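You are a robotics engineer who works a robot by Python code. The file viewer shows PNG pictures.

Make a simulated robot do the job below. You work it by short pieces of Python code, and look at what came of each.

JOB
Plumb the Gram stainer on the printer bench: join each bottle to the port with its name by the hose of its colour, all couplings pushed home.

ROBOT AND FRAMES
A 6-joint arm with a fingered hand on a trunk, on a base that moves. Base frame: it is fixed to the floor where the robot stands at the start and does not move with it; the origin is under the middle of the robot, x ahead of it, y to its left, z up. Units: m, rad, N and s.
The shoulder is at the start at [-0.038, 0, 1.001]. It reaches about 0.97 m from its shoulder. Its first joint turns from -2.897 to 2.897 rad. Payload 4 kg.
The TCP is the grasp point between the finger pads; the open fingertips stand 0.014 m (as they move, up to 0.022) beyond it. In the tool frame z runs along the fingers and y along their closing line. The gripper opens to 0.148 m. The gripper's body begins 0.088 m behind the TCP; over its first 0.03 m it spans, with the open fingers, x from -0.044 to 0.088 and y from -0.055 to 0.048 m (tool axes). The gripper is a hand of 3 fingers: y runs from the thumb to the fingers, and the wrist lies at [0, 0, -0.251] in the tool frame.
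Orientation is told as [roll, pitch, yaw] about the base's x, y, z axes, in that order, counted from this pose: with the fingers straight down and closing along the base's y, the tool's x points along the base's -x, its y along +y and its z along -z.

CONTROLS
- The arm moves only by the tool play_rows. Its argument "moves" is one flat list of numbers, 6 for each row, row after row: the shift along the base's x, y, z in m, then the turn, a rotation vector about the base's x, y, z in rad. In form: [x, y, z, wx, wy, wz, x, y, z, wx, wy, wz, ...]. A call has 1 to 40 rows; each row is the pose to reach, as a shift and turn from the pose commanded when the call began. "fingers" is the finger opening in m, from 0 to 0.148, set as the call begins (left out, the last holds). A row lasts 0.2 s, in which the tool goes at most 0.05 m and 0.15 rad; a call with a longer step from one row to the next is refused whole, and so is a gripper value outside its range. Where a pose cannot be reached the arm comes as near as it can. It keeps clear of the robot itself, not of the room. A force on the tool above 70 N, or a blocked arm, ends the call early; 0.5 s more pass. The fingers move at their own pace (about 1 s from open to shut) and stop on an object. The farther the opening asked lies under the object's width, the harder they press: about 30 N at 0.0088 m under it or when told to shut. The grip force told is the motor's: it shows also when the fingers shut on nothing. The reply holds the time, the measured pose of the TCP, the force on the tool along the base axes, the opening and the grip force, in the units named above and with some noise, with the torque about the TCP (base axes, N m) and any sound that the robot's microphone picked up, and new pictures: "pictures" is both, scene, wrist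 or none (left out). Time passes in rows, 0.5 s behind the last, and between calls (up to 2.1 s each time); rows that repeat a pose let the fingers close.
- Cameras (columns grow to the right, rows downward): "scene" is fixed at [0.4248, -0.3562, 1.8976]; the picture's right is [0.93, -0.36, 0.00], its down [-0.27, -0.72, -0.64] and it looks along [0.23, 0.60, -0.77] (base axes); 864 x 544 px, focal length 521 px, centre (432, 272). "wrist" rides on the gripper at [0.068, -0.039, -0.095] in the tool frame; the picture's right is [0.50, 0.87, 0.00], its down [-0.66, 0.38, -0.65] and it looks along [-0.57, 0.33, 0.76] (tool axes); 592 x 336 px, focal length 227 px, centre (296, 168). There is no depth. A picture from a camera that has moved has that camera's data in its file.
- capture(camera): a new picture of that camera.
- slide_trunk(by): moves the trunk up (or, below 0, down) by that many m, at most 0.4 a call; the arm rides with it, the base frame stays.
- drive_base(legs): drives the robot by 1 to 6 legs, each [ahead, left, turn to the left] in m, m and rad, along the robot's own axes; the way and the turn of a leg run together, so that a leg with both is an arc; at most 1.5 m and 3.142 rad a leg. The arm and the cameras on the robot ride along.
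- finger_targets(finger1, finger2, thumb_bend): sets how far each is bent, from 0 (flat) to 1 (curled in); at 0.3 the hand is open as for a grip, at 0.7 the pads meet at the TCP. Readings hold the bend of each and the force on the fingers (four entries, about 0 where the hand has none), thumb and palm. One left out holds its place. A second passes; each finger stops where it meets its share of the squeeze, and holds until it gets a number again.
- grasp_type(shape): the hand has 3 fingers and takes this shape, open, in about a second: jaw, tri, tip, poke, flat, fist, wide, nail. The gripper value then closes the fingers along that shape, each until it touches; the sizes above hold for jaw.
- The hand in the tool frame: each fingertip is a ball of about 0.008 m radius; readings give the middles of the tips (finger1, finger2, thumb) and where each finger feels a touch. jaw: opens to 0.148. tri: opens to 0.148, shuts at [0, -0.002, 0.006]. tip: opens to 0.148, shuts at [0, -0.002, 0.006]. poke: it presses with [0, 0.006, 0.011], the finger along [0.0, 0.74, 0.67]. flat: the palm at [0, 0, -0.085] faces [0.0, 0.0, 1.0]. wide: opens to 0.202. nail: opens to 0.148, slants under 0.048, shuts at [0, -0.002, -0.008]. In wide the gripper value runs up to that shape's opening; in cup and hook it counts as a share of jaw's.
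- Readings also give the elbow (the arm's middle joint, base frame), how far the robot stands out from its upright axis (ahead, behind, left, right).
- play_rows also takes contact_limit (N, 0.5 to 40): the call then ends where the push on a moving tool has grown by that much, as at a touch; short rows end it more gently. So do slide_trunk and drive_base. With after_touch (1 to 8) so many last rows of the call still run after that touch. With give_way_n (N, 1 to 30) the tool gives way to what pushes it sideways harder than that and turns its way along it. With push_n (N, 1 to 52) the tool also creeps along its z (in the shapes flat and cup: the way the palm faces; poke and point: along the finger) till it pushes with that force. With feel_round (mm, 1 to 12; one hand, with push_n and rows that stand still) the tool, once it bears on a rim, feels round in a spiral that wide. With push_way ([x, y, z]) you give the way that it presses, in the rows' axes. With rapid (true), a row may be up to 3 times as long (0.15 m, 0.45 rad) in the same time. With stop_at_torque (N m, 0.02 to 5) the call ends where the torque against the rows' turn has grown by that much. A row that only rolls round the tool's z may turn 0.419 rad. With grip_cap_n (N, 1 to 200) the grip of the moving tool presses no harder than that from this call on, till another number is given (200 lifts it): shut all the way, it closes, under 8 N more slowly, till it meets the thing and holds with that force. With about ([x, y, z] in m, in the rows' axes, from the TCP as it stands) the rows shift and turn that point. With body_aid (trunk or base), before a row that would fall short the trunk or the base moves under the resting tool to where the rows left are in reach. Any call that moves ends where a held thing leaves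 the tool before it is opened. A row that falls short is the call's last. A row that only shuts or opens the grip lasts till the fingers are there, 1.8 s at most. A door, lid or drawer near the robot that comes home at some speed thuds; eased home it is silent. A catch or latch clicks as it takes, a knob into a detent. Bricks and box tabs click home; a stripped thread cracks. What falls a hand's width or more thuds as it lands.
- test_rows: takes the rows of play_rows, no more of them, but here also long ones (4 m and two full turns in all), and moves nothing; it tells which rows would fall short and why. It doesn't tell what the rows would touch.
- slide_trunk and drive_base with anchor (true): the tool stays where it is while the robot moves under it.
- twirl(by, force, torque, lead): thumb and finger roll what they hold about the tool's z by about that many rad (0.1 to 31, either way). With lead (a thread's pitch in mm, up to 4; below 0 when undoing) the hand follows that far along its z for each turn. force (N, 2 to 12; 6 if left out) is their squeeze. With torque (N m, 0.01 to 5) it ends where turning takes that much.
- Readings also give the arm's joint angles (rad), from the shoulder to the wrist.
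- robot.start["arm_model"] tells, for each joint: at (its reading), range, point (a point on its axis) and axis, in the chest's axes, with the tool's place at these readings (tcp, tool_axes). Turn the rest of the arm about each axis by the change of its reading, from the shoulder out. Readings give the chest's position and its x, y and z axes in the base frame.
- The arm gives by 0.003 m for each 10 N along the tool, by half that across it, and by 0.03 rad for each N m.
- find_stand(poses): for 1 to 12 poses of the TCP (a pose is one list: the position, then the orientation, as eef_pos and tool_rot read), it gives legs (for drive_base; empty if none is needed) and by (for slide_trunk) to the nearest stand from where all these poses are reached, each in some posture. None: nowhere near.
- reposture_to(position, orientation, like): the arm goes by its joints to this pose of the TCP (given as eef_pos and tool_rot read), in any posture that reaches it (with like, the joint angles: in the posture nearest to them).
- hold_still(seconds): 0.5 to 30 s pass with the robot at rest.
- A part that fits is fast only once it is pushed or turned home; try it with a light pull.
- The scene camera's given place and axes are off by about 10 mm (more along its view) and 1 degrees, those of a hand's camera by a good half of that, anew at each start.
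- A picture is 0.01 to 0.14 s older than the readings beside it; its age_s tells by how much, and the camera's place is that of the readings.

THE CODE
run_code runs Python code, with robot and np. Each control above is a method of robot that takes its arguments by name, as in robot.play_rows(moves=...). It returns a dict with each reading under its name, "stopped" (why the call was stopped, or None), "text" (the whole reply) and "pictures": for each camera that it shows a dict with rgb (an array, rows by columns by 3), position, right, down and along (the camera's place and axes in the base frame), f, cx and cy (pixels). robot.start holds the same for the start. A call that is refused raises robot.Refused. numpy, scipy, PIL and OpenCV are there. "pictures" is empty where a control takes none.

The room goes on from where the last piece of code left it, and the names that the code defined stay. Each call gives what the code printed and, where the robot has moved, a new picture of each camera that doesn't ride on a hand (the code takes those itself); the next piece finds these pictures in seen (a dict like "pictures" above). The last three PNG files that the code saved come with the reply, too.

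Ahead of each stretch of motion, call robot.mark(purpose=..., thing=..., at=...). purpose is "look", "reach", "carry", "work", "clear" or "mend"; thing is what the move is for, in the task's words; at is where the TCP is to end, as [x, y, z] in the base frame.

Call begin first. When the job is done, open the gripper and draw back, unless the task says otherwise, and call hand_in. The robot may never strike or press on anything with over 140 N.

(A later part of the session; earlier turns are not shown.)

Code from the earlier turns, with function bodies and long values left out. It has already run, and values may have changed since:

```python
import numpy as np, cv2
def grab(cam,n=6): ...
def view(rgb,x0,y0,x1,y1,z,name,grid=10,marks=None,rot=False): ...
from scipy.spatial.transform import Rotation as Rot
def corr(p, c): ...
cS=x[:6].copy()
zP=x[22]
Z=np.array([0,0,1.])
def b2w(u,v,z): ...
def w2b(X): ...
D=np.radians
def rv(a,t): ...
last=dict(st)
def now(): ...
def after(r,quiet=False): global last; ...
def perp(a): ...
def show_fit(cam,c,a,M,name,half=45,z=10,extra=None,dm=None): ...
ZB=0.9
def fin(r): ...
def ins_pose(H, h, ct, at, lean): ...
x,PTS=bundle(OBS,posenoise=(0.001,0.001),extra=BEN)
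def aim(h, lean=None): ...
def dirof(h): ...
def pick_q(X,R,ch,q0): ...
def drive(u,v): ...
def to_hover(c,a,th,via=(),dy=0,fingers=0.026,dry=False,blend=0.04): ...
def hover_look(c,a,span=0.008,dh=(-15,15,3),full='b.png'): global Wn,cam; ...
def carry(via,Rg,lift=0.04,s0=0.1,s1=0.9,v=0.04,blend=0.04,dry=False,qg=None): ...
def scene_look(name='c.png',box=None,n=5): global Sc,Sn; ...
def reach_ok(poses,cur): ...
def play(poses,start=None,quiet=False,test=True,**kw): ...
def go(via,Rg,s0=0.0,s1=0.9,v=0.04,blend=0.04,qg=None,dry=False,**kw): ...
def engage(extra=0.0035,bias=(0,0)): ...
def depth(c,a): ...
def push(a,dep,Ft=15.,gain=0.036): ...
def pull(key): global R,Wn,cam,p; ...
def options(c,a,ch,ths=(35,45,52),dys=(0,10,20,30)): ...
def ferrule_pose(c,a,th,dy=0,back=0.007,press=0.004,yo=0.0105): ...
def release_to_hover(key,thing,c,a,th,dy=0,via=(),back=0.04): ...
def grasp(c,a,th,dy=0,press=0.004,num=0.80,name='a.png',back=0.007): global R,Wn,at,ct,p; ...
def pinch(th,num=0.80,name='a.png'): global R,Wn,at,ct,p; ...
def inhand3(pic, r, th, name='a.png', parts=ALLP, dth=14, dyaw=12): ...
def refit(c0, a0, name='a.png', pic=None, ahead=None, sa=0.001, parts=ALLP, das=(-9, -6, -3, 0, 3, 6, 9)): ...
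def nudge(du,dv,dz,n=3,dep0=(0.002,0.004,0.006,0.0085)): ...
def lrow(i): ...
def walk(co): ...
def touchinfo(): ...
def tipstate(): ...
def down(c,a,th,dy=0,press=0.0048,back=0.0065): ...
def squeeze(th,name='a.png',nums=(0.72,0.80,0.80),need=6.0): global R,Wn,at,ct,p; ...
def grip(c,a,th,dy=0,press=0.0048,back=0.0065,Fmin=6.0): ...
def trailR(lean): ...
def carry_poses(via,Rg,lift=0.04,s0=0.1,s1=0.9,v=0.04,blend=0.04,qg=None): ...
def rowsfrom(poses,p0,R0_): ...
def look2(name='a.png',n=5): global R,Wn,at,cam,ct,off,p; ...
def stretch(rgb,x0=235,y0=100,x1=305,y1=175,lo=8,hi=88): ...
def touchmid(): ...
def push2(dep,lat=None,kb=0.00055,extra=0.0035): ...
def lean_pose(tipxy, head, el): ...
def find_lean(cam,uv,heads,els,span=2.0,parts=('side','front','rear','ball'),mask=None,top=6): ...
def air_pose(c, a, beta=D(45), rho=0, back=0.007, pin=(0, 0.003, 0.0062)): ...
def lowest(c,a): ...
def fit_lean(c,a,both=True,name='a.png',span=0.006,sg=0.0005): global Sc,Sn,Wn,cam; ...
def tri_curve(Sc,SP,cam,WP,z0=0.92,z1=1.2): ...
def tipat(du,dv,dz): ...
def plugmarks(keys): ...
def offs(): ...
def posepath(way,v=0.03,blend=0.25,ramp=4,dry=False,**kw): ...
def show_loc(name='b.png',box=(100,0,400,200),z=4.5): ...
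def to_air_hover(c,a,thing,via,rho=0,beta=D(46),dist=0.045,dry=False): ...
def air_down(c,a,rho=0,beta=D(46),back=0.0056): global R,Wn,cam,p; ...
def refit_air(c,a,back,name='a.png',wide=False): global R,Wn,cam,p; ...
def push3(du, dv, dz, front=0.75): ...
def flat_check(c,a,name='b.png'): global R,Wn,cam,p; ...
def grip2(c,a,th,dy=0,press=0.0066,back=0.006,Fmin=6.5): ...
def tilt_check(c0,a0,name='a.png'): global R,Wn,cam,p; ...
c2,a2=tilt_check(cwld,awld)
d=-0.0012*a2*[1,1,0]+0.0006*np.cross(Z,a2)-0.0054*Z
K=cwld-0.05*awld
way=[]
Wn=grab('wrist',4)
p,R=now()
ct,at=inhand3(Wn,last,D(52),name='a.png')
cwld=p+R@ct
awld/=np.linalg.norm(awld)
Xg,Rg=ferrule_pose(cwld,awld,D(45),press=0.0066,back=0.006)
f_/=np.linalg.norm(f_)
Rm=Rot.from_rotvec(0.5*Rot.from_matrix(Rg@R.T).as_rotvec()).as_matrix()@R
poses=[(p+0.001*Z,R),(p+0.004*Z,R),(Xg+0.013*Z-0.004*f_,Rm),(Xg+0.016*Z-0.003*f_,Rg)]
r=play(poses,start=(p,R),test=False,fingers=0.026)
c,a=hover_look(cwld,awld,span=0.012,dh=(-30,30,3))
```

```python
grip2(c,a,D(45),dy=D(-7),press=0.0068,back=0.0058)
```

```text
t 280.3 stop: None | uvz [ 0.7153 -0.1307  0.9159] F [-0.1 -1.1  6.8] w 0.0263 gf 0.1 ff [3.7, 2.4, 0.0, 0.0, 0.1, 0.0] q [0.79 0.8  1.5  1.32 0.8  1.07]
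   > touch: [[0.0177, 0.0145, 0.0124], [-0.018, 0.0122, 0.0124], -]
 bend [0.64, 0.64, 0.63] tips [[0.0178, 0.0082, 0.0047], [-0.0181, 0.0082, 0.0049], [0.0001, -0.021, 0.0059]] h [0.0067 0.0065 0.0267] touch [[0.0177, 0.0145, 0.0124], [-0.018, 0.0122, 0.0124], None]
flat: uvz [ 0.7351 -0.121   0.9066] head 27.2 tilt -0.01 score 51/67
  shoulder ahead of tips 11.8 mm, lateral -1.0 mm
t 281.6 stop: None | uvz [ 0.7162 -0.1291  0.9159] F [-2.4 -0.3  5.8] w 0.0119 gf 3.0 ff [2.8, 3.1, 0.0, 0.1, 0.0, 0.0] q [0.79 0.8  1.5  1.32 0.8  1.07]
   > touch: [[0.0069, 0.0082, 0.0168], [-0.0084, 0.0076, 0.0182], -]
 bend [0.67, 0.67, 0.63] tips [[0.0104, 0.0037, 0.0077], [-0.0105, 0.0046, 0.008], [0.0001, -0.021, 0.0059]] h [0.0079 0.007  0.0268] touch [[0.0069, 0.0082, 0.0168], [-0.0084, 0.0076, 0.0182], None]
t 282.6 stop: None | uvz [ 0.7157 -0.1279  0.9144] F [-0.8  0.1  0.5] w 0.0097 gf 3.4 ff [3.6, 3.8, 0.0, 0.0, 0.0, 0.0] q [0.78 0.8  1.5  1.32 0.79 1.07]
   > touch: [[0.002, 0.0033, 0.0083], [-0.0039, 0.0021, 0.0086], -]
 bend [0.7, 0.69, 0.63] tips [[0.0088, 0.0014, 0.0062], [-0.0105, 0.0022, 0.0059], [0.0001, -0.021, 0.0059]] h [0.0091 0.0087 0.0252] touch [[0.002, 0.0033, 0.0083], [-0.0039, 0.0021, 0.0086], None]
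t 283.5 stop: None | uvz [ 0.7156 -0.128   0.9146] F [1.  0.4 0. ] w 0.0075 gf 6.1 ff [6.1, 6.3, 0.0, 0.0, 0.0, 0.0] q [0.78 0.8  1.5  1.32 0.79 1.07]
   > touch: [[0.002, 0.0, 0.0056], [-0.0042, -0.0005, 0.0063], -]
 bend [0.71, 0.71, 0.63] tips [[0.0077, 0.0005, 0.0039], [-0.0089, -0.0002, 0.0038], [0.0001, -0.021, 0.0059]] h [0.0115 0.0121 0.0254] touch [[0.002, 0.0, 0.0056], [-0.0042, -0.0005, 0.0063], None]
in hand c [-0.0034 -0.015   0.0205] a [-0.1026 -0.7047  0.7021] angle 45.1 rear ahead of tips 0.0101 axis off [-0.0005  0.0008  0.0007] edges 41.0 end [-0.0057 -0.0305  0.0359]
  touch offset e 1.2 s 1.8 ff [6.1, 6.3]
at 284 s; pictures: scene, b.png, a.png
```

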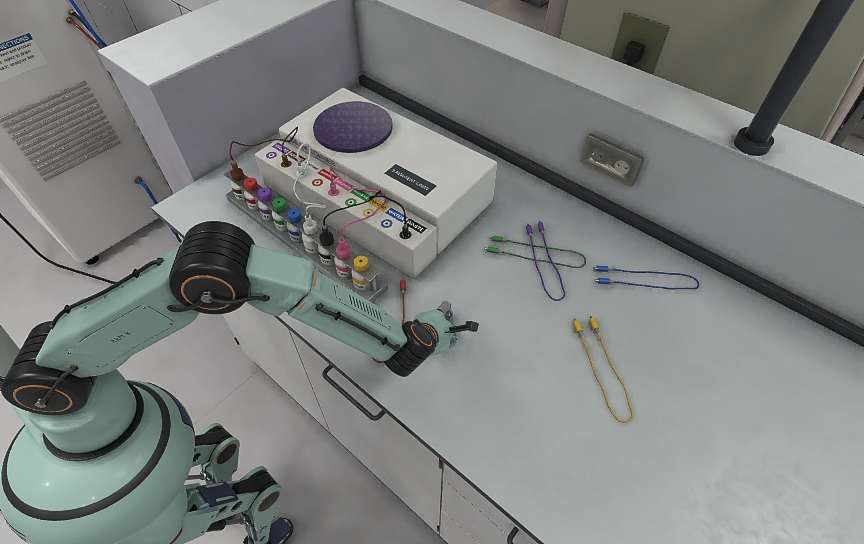

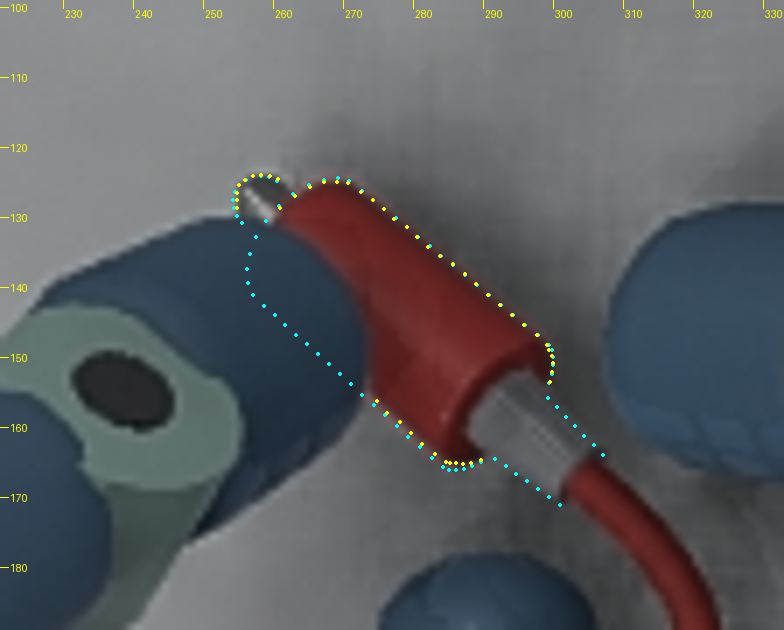

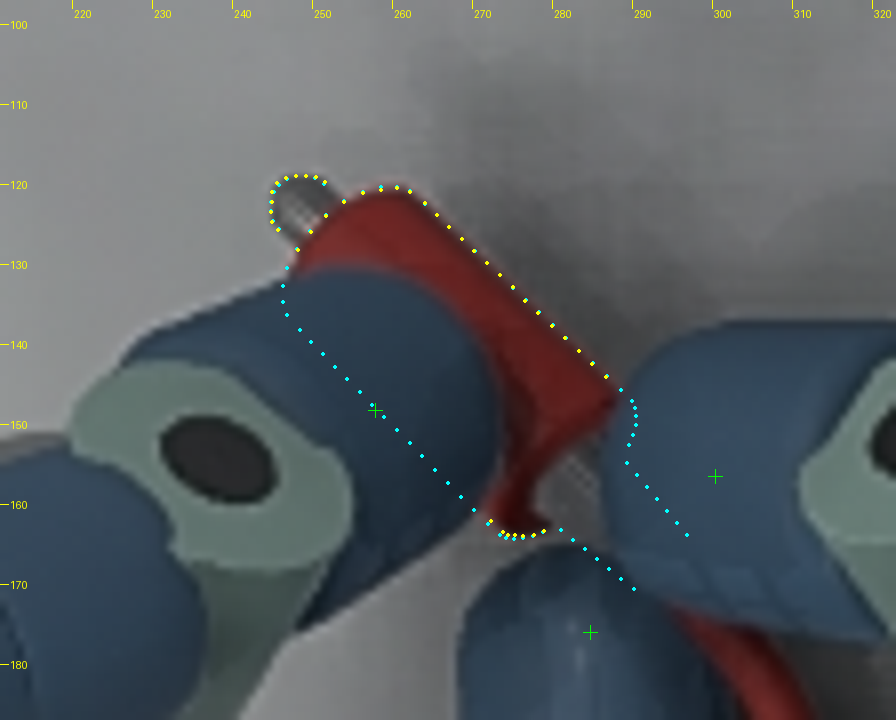

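```python
H=PTS['Cred'];SKIP=()
Xi,Ri=ins_pose(H,0.018,ct,at,D(190))
via=[b2w(0.68,-0.10,1.10),b2w(0.64,-0.06,1.30),b2w(0.55,0.03,1.385)]
robot.mark(purpose='carry',thing='red hose coupling to the SAFRANIN bottle',at=Xi.tolist())
r=carry(via,trailR(165),s0=0.05,s1=0.95,blend=0.05,v=0.036);fin(r);offs()
Wn=grab('wrist',2);ct,at=refit(ct,at);view(Wn['rgb'],0,0,592,336,1.6,'b.png',grid=40)
```

```text
rows 24 err 0.0000 margin [2.06 1.1  0.84 1.58 1.06 1.85] min|j6| 0.80 maxstep 0.08 clear 0.040 (part 8,row 0) qend [ 0.69 -0.36  1.72  0.44  0.95 -0.36]
t 289.0 stop: None | uvz [0.551  0.0283 1.3847] F [-0.1 -0.7  0.3] w 0.0075 gf 6.7 ff [6.0, 6.0, 0.1, 0.0, 0.0, 0.0] q [ 0.7  -0.36  1.72  0.44  0.96 -0.36]
   > touch: [[0.0021, 0.0001, 0.0061], [-0.0044, -0.0001, 0.0064], -]
 bend [0.71, 0.71, 0.63] tips [[0.0077, 0.0005, 0.0039], [-0.0089, -0.0002, 0.0038], [0.0001, -0.021, 0.0059]] h [0.483  0.4809 0.4656] touch [[0.0021, 0.0001, 0.0061], [-0.0044, -0.0001, 0.0064], None]
  touch offset e 1.6 s 1.8 ff [6.0, 6.0]
in hand c [-0.0026 -0.0143  0.0217] a [-0.059  -0.6848  0.7263] angle 43.3 rear ahead of tips 0.0105 pivot moved [-0.1  0.3  0.7] score 35.3
at 292 s; pictures: scene, a.png, b.png
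```

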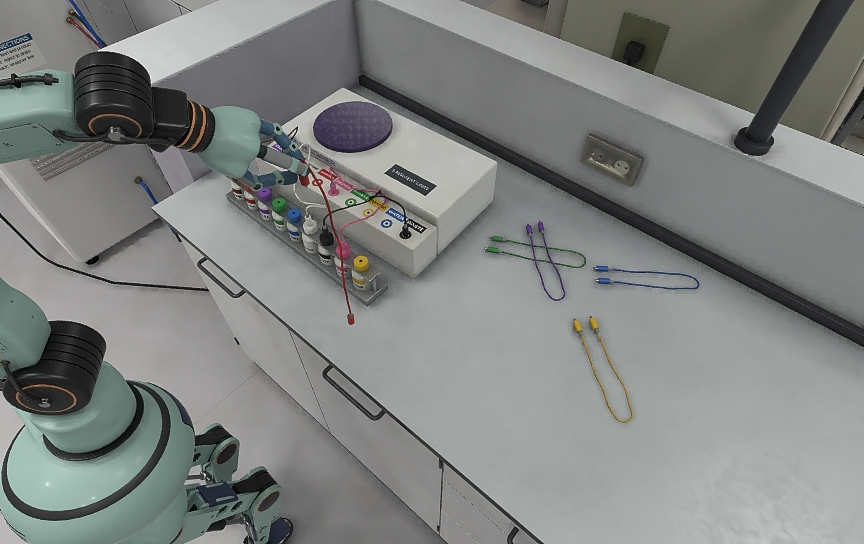

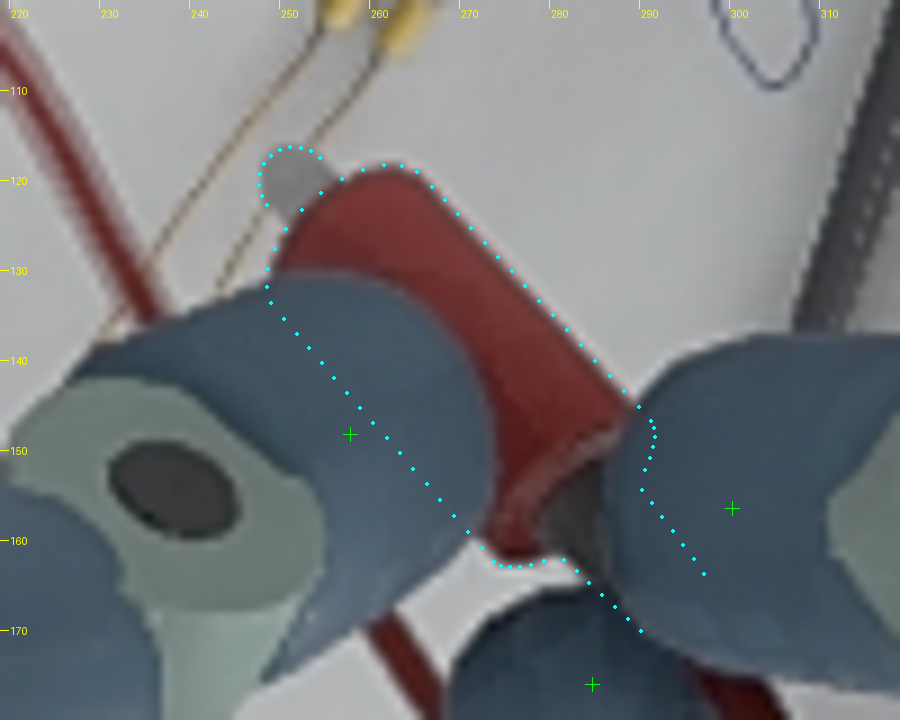

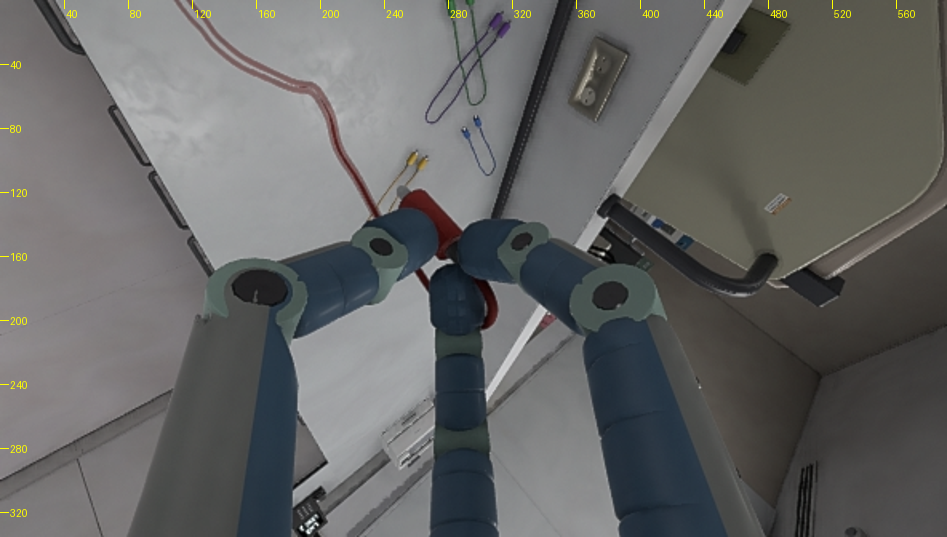

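```python
Xi,Ri=ins_pose(H,0.018,ct,at,D(186))
way=[(b2w(0.55,0.16,1.36),trailR(172)),(b2w(0.55,0.25,1.30),trailR(178)),(b2w(0.555,0.35,1.20),trailR(184)),(b2w(0.60,0.44,1.13),trailR(188)),(Xi+0.035*Z,Ri),(Xi,Ri)]
r=posepath(way,v=0.03);fin(r);offs()
look2()
scene_look('c.png',box=dict(u0=0.42,u1=1.0,v0=0.05,v1=0.75,res=0.0006));show_loc(box=(100,40,400,260))
```

```text
rows 24 err 0.0000 margin [2.19 0.95 0.33 1.56 1.06 1.32] min|j6| 0.40 maxstep 0.13 clear 0.065 (part 10,row 23) qend [-0.58  0.24  1.96 -1.31  0.4   1.68]
t 298.4 stop: None | uvz [0.6811 0.4785 1.0661] F [-1.4  1.1  0.6] w 0.0075 gf 5.4 ff [5.7, 5.8, 0.0, 0.1, 0.0, 0.0] q [-0.58  0.23  1.96 -1.3   0.39  1.68]
   > touch: [[0.0017, 0.0007, 0.0062], [-0.004, 0.0017, 0.0059], -]
 bend [0.71, 0.71, 0.63] tips [[0.0077, 0.0005, 0.0039], [-0.0089, -0.0002, 0.0038], [0.0001, -0.021, 0.0059]] h [0.1641 0.1626 0.1475] touch [[0.0017, 0.0007, 0.0062], [-0.004, 0.0017, 0.0059], None]
  touch offset e 2.3 s 0.8 ff [5.7, 5.8]
locate: shift [ 0.7 -2.  -0. ] rot [ 0.5  0.5 -1.9] edges 109 med err 0.17
in hand c [-0.0026 -0.0137  0.0226] a [-0.0473 -0.6684  0.7423] angle 42.0 rear ahead of tips 0.0108 pivot moved [-0.2  0.3  0.6] score 33.6
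end-H [ 2.66 -1.33 16.83] axis [ 0.019  0.019 -1.   ]
at 298 s; pictures: scene, a.png, c.png, b.png
```

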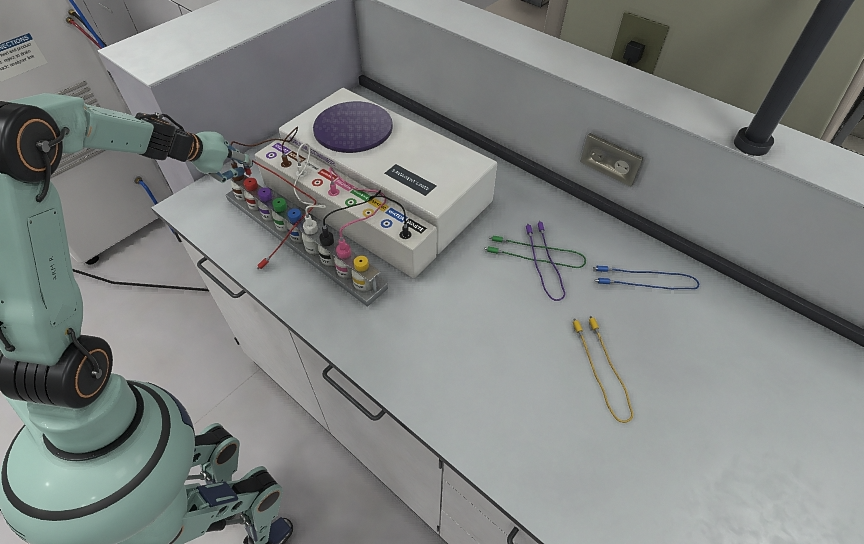

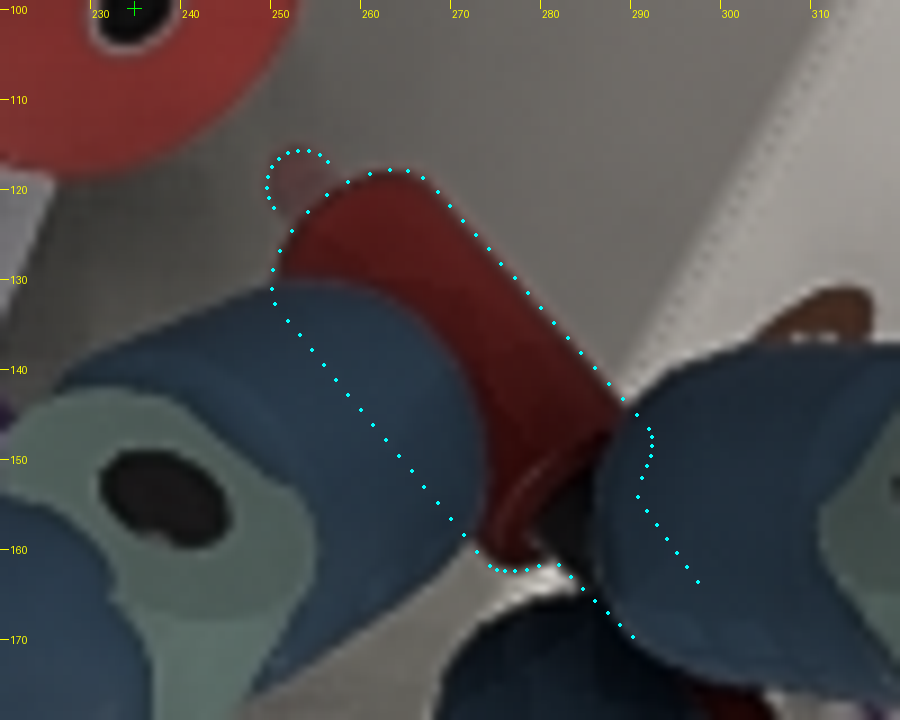

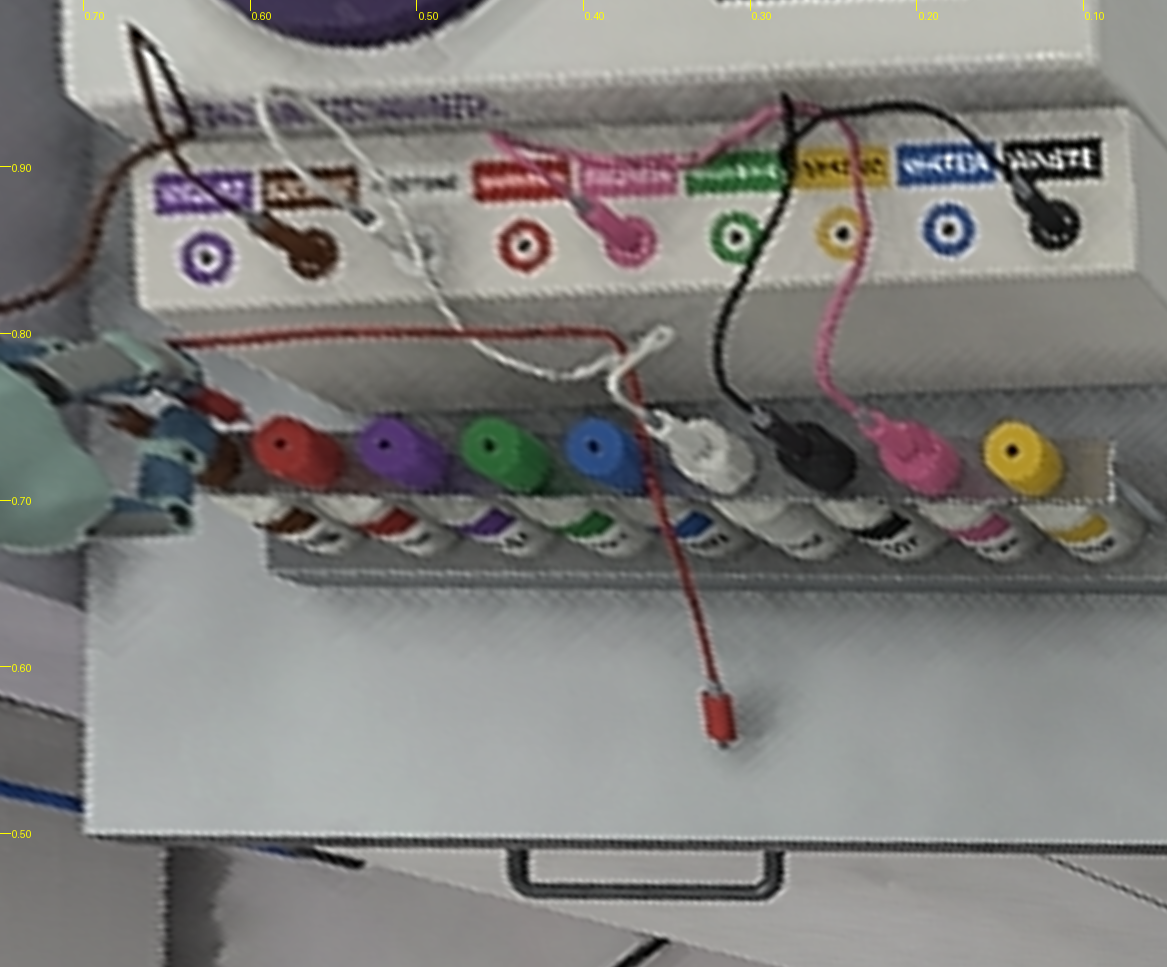

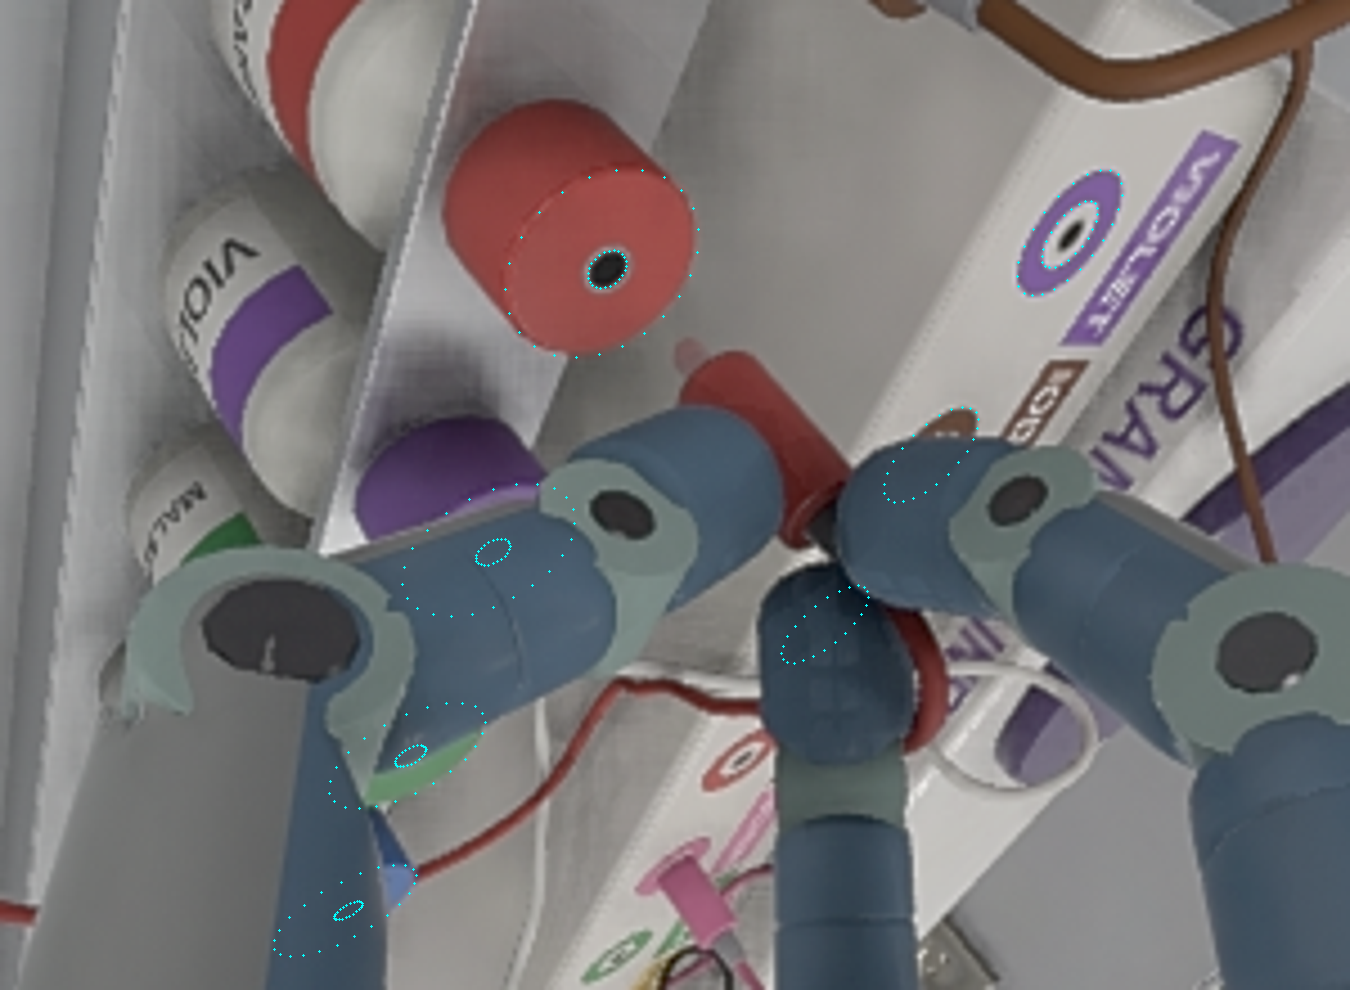

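```python
robot.mark(purpose='work',thing='push the red coupling into the SAFRANIN bottle',at=aim(-0.0085)[0].tolist())
c,a=engage();touchinfo();offs()
```

```text
t 299.8 stop: None | uvz [0.6787 0.4795 1.0458] F [-0.3  0.5  3.9] w 0.0083 gf 6.5 ff [6.6, 6.5, 0.0, 0.0, 0.1, 0.0] q [-0.59  0.27  1.97 -1.37  0.4   1.74]
   > touch: [[0.0014, 0.0023, 0.0068], [-0.0043, 0.0019, 0.0059], -]
 bend [0.71, 0.7, 0.63] tips [[0.0069, 0.0008, 0.0035], [-0.0089, 0.0009, 0.003], [0.0001, -0.021, 0.0059]] h [0.1441 0.1437 0.1273] touch [[0.0014, 0.0023, 0.0068], [-0.0043, 0.0019, 0.0059], None]
locate: shift [ 0.3 -1.6  0.4] rot [-0.2  0.9 -2.3] edges 141 med err 0.17
in socket: end-H [ 0.1  -0.35 -1.93] axis [ 0.022 -0.001 -1.   ] by tips [ 0.068  0.012 -0.998] tips height 0.0430 score 25.4
  tips [-3.1 -0.5 43. ] touch [-0.1 -0.8 41.6] F [-0.3  0.5  3.9] torque about hole [-0.008 -0.009  0.027]
  touch offset e 3.1 s 1.3 ff [6.6, 6.5]
at 300 s; pictures: scene, a.png
```

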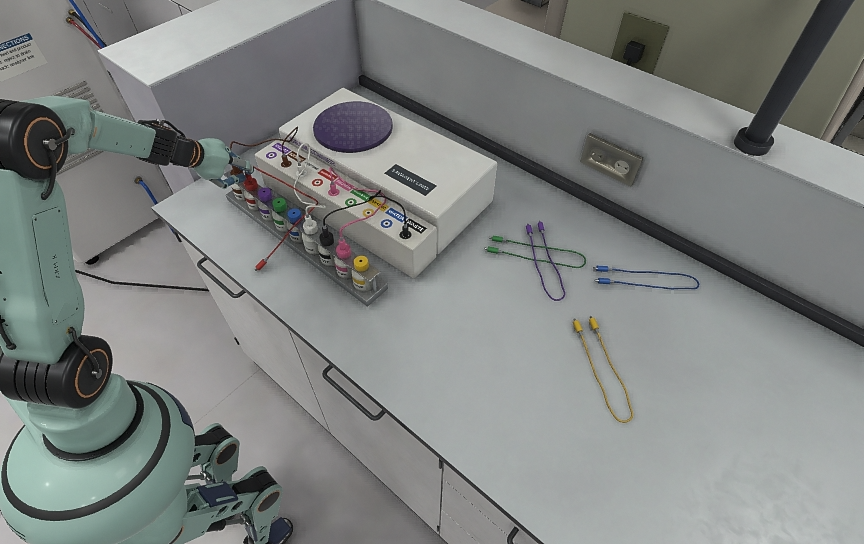

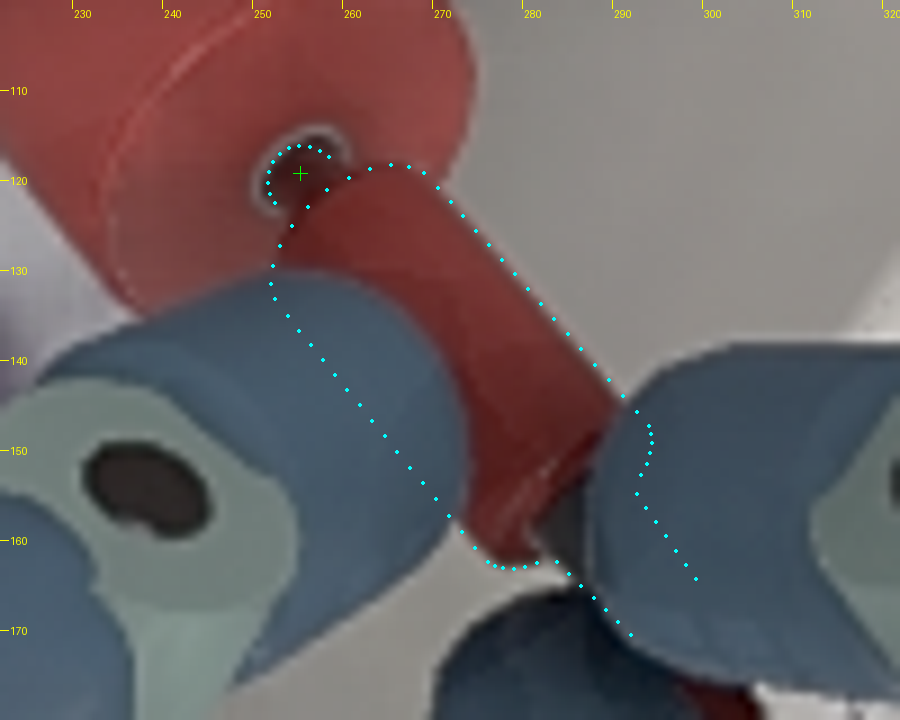

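```python
sn,c,a=push3(-6.2,1.0,-18,front=0.8);offs();print(sn)
```

```text
t 301.6 stop: None | uvz [0.6697 0.4819 1.0347] F [-2.1  0.2 16.3] w 0.012 gf 11.1 ff [11.8, 10.2, 0.0, 0.0, 0.0, 0.0] q [-0.6   0.28  2.   -1.48  0.4   1.87]
   > touch: [[0.0044, 0.0044, 0.0101], [-0.0046, 0.0059, 0.0096], -]
   > heard: snap
 bend [0.7, 0.69, 0.63] tips [[0.0071, 0.0046, 0.0048], [-0.0075, 0.0058, 0.0047], [0.0001, -0.021, 0.0059]] h [0.1346 0.1349 0.1161] touch [[0.0044, 0.0044, 0.0101], [-0.0046, 0.0059, 0.0096], None]
locate: shift [ 2.1 -2.  -1.4] rot [-0.2 -0.2 -2.2] edges 206 med err 0.19
in socket: end-H [ 1.1  -0.48 -9.39] axis [ 0.092 -0.077 -0.993] by tips [ 0.178 -0.068 -0.982] tips height 0.0320 score 27.5
  tips [-6.2  2.3 32. ] touch [-2.7  2.8 28.2] F [-2.1  0.2 16.3] torque about hole [ 0.104 -0.013  0.012]
  touch offset e 3.6 s 3.6 ff [11.8, 10.2]
True
at 302 s; pictures: scene, a.png
```

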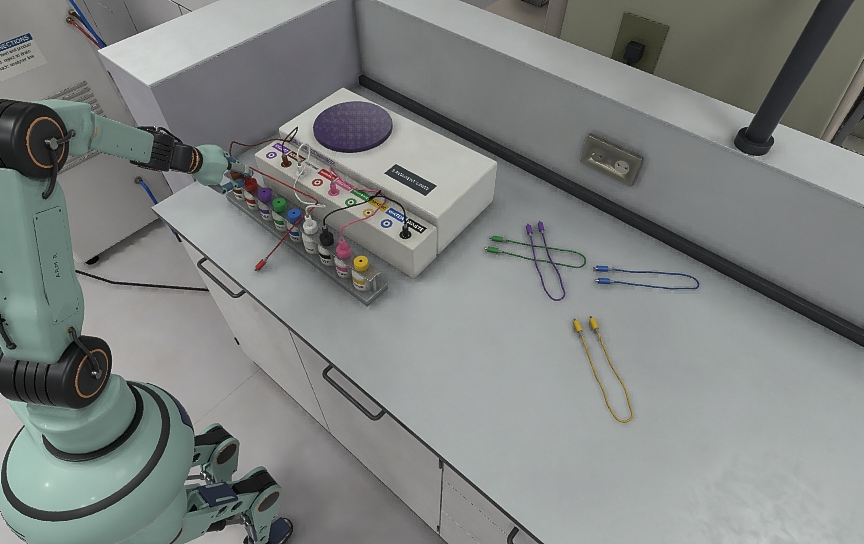

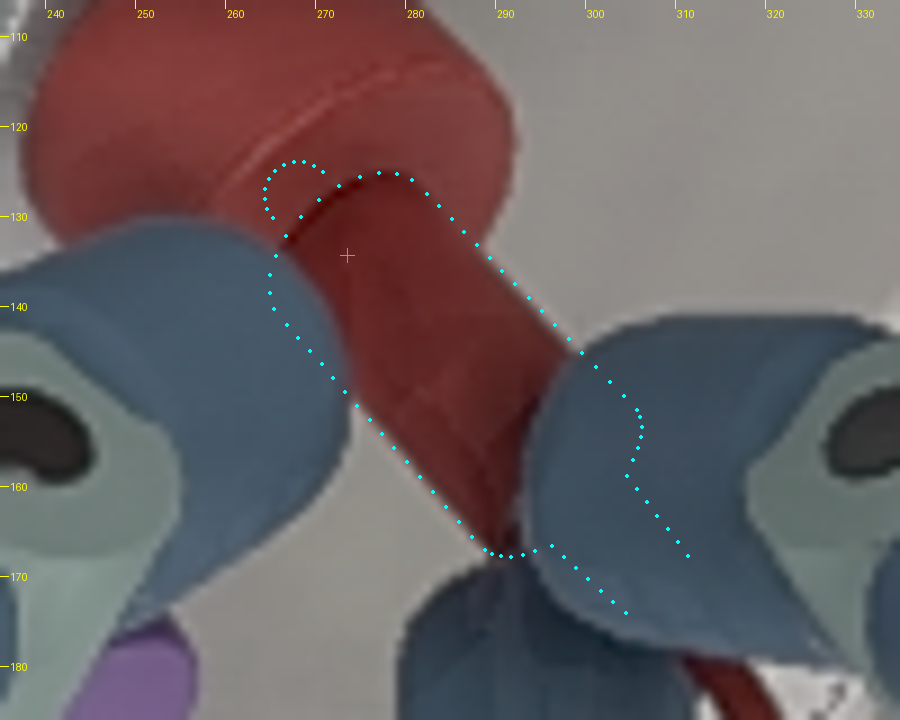

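```python
pull('Cred');touchinfo()
Sn=grab('scene',10);Sc=corr(Sn,cS)
c,a=find_lean(Sc,(260.5,265),np.arange(130,220,5),np.arange(0,46,5),top=8)
show_fit(Sc,c,a,None,'b.png',half=24,z=16)
```

```text
t 302.8 stop: None | uvz [0.6751 0.4815 1.0393] F [-0.5 -0.7 -4.8] w 0.0068 gf 5.2 ff [5.7, 4.8, 0.0, 0.0, 0.1, 0.1] q [-0.59  0.27  1.98 -1.39  0.4   1.77]
   > touch: [[0.002, 0.0014, 0.0093], [-0.0034, 0.0026, 0.0072], -]
 bend [0.72, 0.71, 0.63] tips [[0.0073, 0.0, 0.0034], [-0.0077, 0.0007, 0.0041], [0.0001, -0.021, 0.0059]] h [0.1371 0.1364 0.1209] touch [[0.002, 0.0014, 0.0093], [-0.0034, 0.0026, 0.0072], None]
locate: shift [ 0.9 -1.8 -0.3] rot [-0.6 -0.7 -3.1] edges 156 med err 0.21
  tips [-6.3  2.1 35.1] touch [-2.   1.9 32.9] F [-0.5 -0.7 -4.8] torque about hole [ 0.02  -0.03  -0.013]
0.97 el 40 head 150 [0.5611 0.3127 0.915 ]
0.96 el 45 head 145 [0.5603 0.3109 0.9163]
0.96 el 45 head 150 [0.561  0.3124 0.9163]
0.96 el 35 head 160 [0.5627 0.3142 0.9137]
0.96 el 40 head 155 [0.5615 0.3134 0.915 ]
0.95 el 45 head 140 [0.5591 0.3105 0.9163]
0.95 el 35 head 165 [0.5619 0.3146 0.9137]
0.95 el 40 head 160 [0.5619 0.3142 0.915 ]
at 303 s; pictures: scene, a.png, b.png
```

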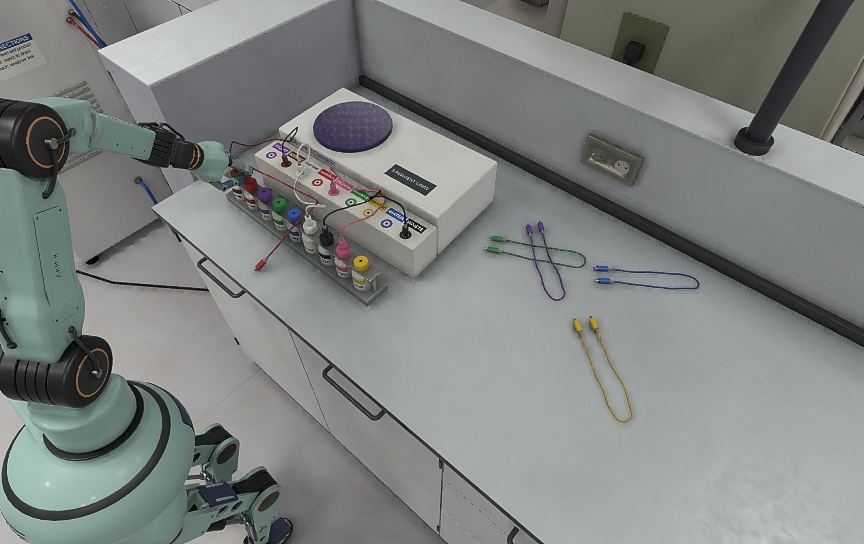

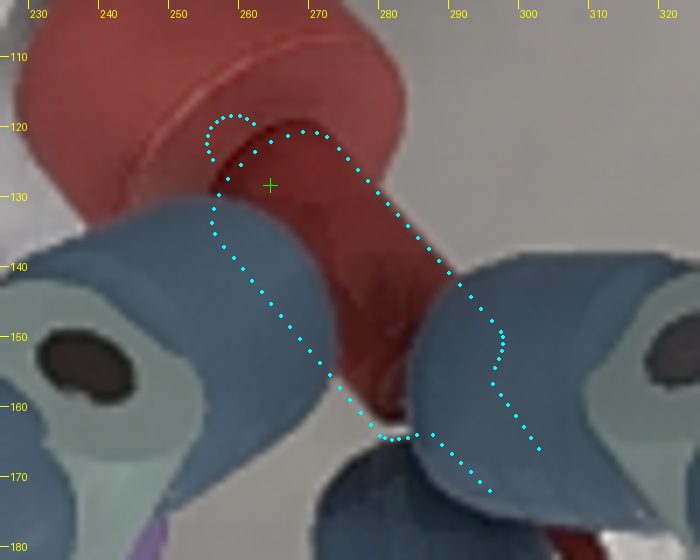

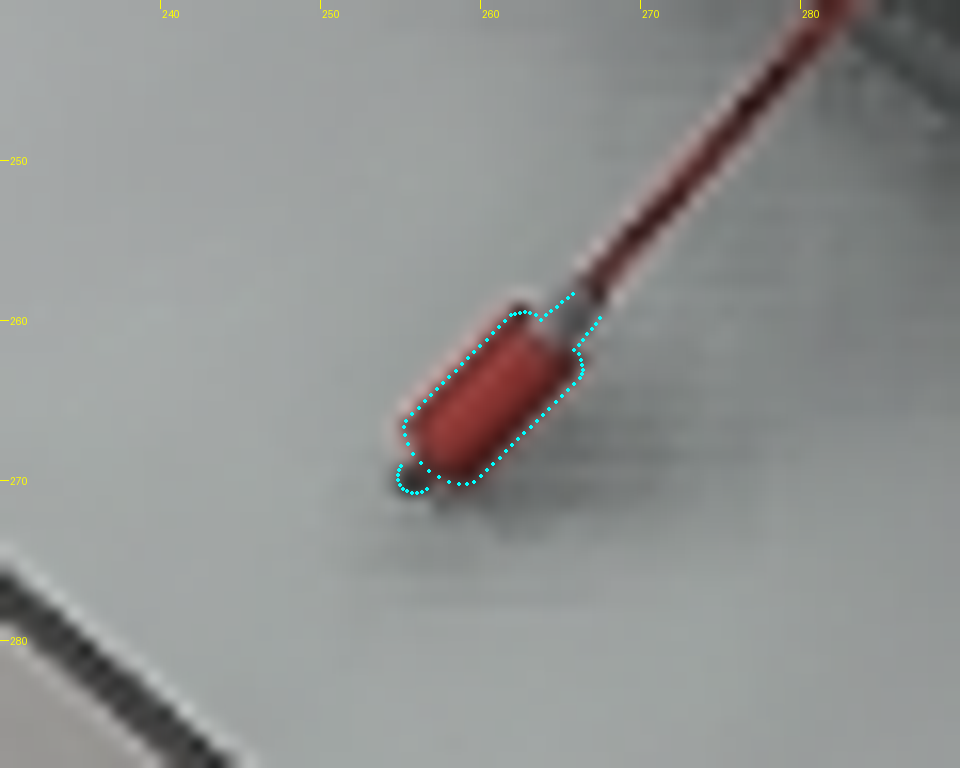

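```python
zc,a=lean_pose(None,163,D(30));c=b2w(0.562,0.317,ZB+zc)
r=to_air_hover(c,a,'free coupling of the red hose',[b2w(0.59,0.39,1.07)],rho=D(0))
c,a=fit_lean(c,a,span=0.008)
```

```text
rows 13 err 0.0000 margin [2.21 1.56 0.46 1.59 0.93 1.31] min|j6| 0.46 maxstep 0.21 clear 0.020 (part 8,row 11) qend [-0.14  0.47  1.8   0.1   0.96  0.38]
t 306.3 stop: None | uvz [0.5847 0.311  0.9748] F [ 0.4 -0.7 -0.2] w 0.0255 gf 0.1 ff [0.1, 0.1, 0.0, 0.1, 0.1, 0.0] q [-0.14  0.41  1.74  0.09  1.08  0.39]
uvz [0.5609 0.3148 0.9127] head 158.8 el 32.1 gap -0.0002
at 306 s; pictures: scene, a.png, b.png
```

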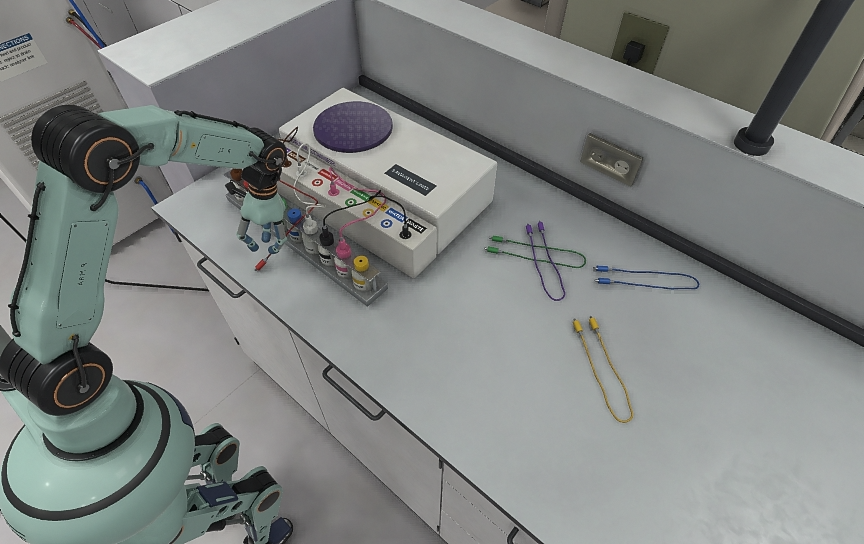

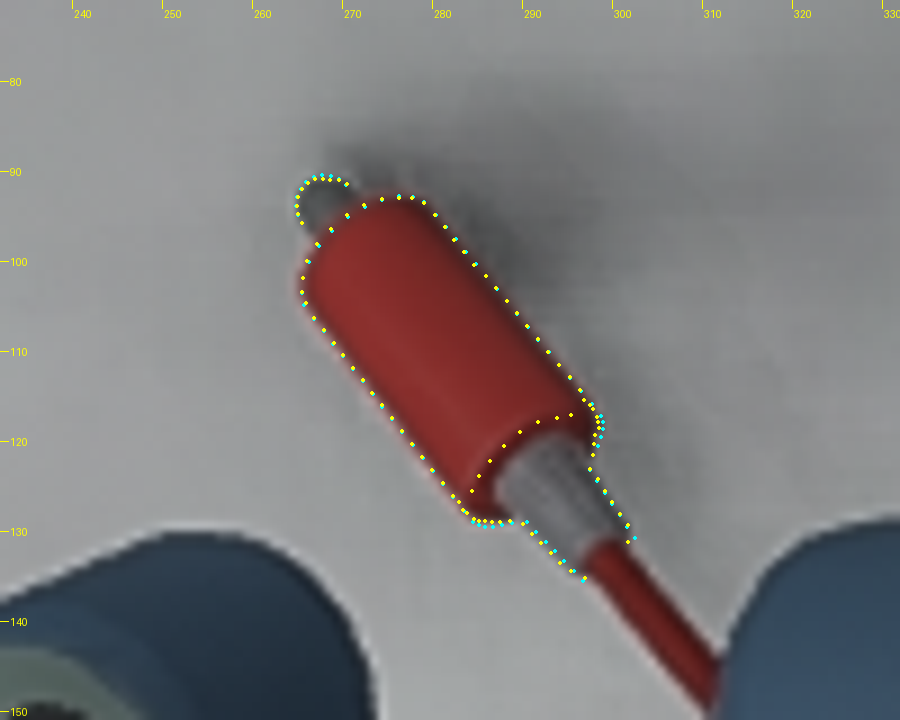

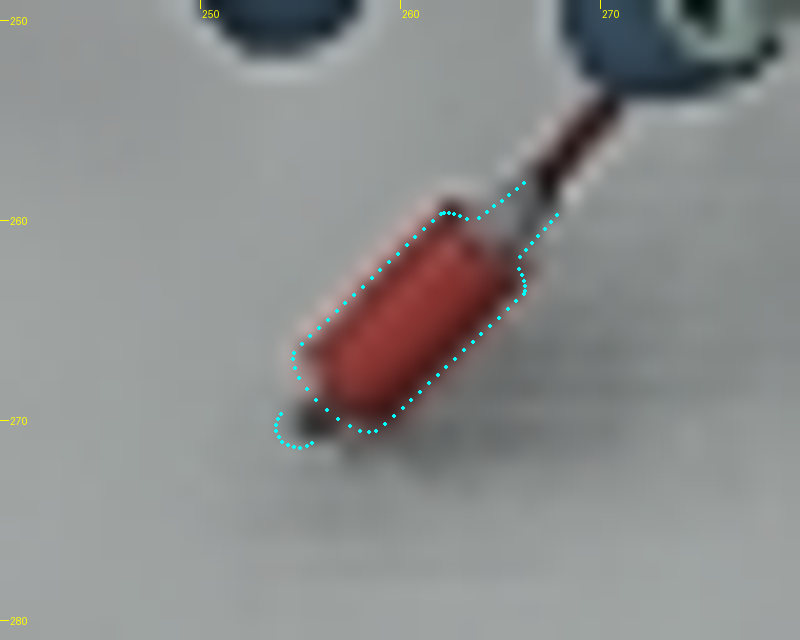

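```python
import inspect
print(w2b(c),w2b(a))
c,a,e=air_down(c,a,rho=0,back=0.0083)
```

```text
[0.5609 0.3148 0.9127] [-0.79    0.3062 -0.5311]
rows 5 err 0.0000 margin [2.72 1.62 0.72 2.76 0.96 2.56] min|j6| 0.90 maxstep 0.05 clear 0.023 (part 8,row 0) qend [-0.14  0.44  1.85  0.11  0.9   0.44]
t 307.7 stop: None | uvz [0.5731 0.3102 0.9301] F [ 0.1  0.5 -0.3] w 0.0255 gf 0.1 ff [0.0, 0.0, 0.1, 0.1, 0.0, 0.0] q [-0.13  0.44  1.84  0.1   0.91  0.44]
 bend [0.63, 0.63, 0.63] tips [[0.0182, 0.0093, 0.0054], [-0.0192, 0.0108, 0.0058], [0.0001, -0.021, 0.0059]] h [0.0228 0.0221 0.0287] touch None
ferrule error in tool (mm) [-0.  -1.   0.4] [ 0.0125 -0.7194  0.6945]
at 308 s; pictures: scene, a.png
```

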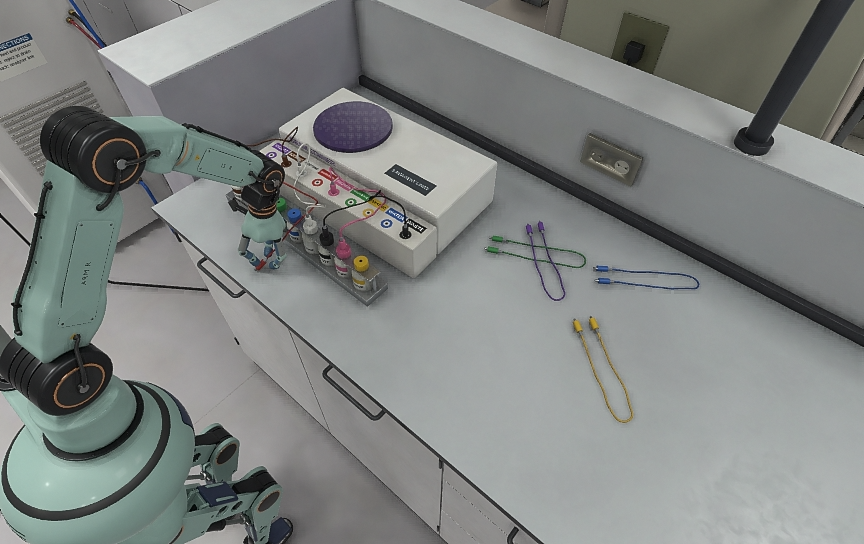

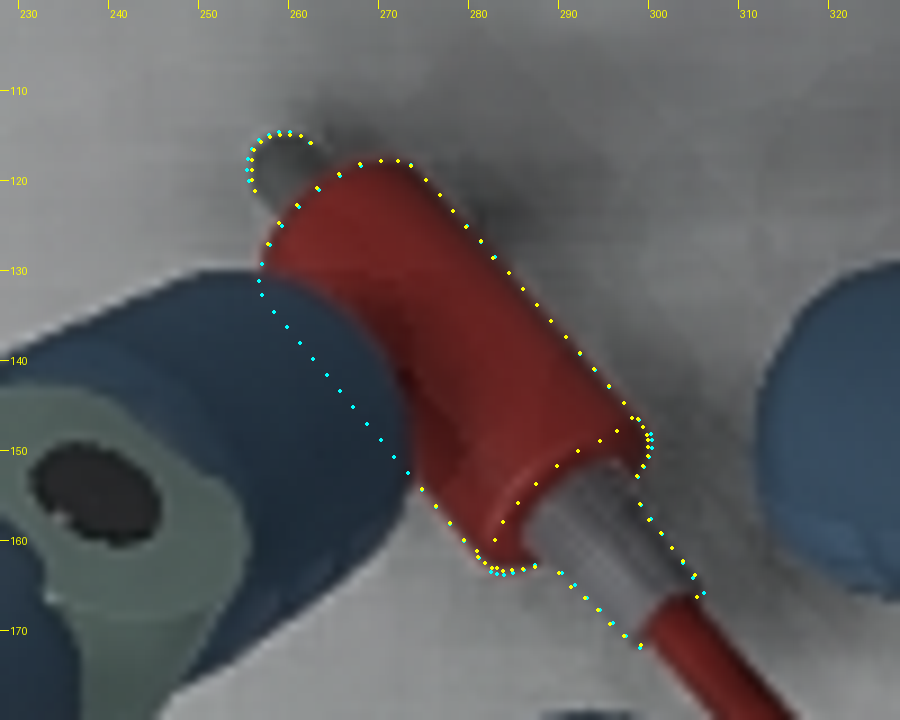

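```python
squeeze(D(45),nums=(0.706,0.80,0.80)); offs()
```

```text
t 308.9 stop: None | uvz [0.5725 0.3101 0.9305] F [0.2 0.8 1. ] w 0.0117 gf 2.1 ff [2.0, 2.0, 0.1, 0.0, 1.6, 0.0] q [-0.13  0.44  1.84  0.1   0.91  0.44]
   > touch: [[0.0027, -0.0009, 0.0043], [-0.002, 0.0005, 0.0034], [0.0004, -0.0164, 0.0101]]
 bend [0.7, 0.7, 0.63] tips [[0.0063, 0.0038, 0.0068], [-0.0073, 0.0042, 0.0057], [0.0001, -0.021, 0.0059]] h [0.0231 0.0241 0.0292] touch [[0.0027, -0.0009, 0.0043], [-0.002, 0.0005, 0.0034], [0.0004, -0.0164, 0.0101]]
in hand c [-0.0013 -0.0118  0.0195] a [-0.0067 -0.513   0.8584] angle 30.9 rear ahead of tips 0.0070 axis off [-0.0007 -0.0058 -0.0035] edges 42.0 end [-0.0015 -0.0231  0.0384]
  touch offset e -4.7 s 1.3 ff [2.0, 2.0]
at 309 s; pictures: scene, a.png
```

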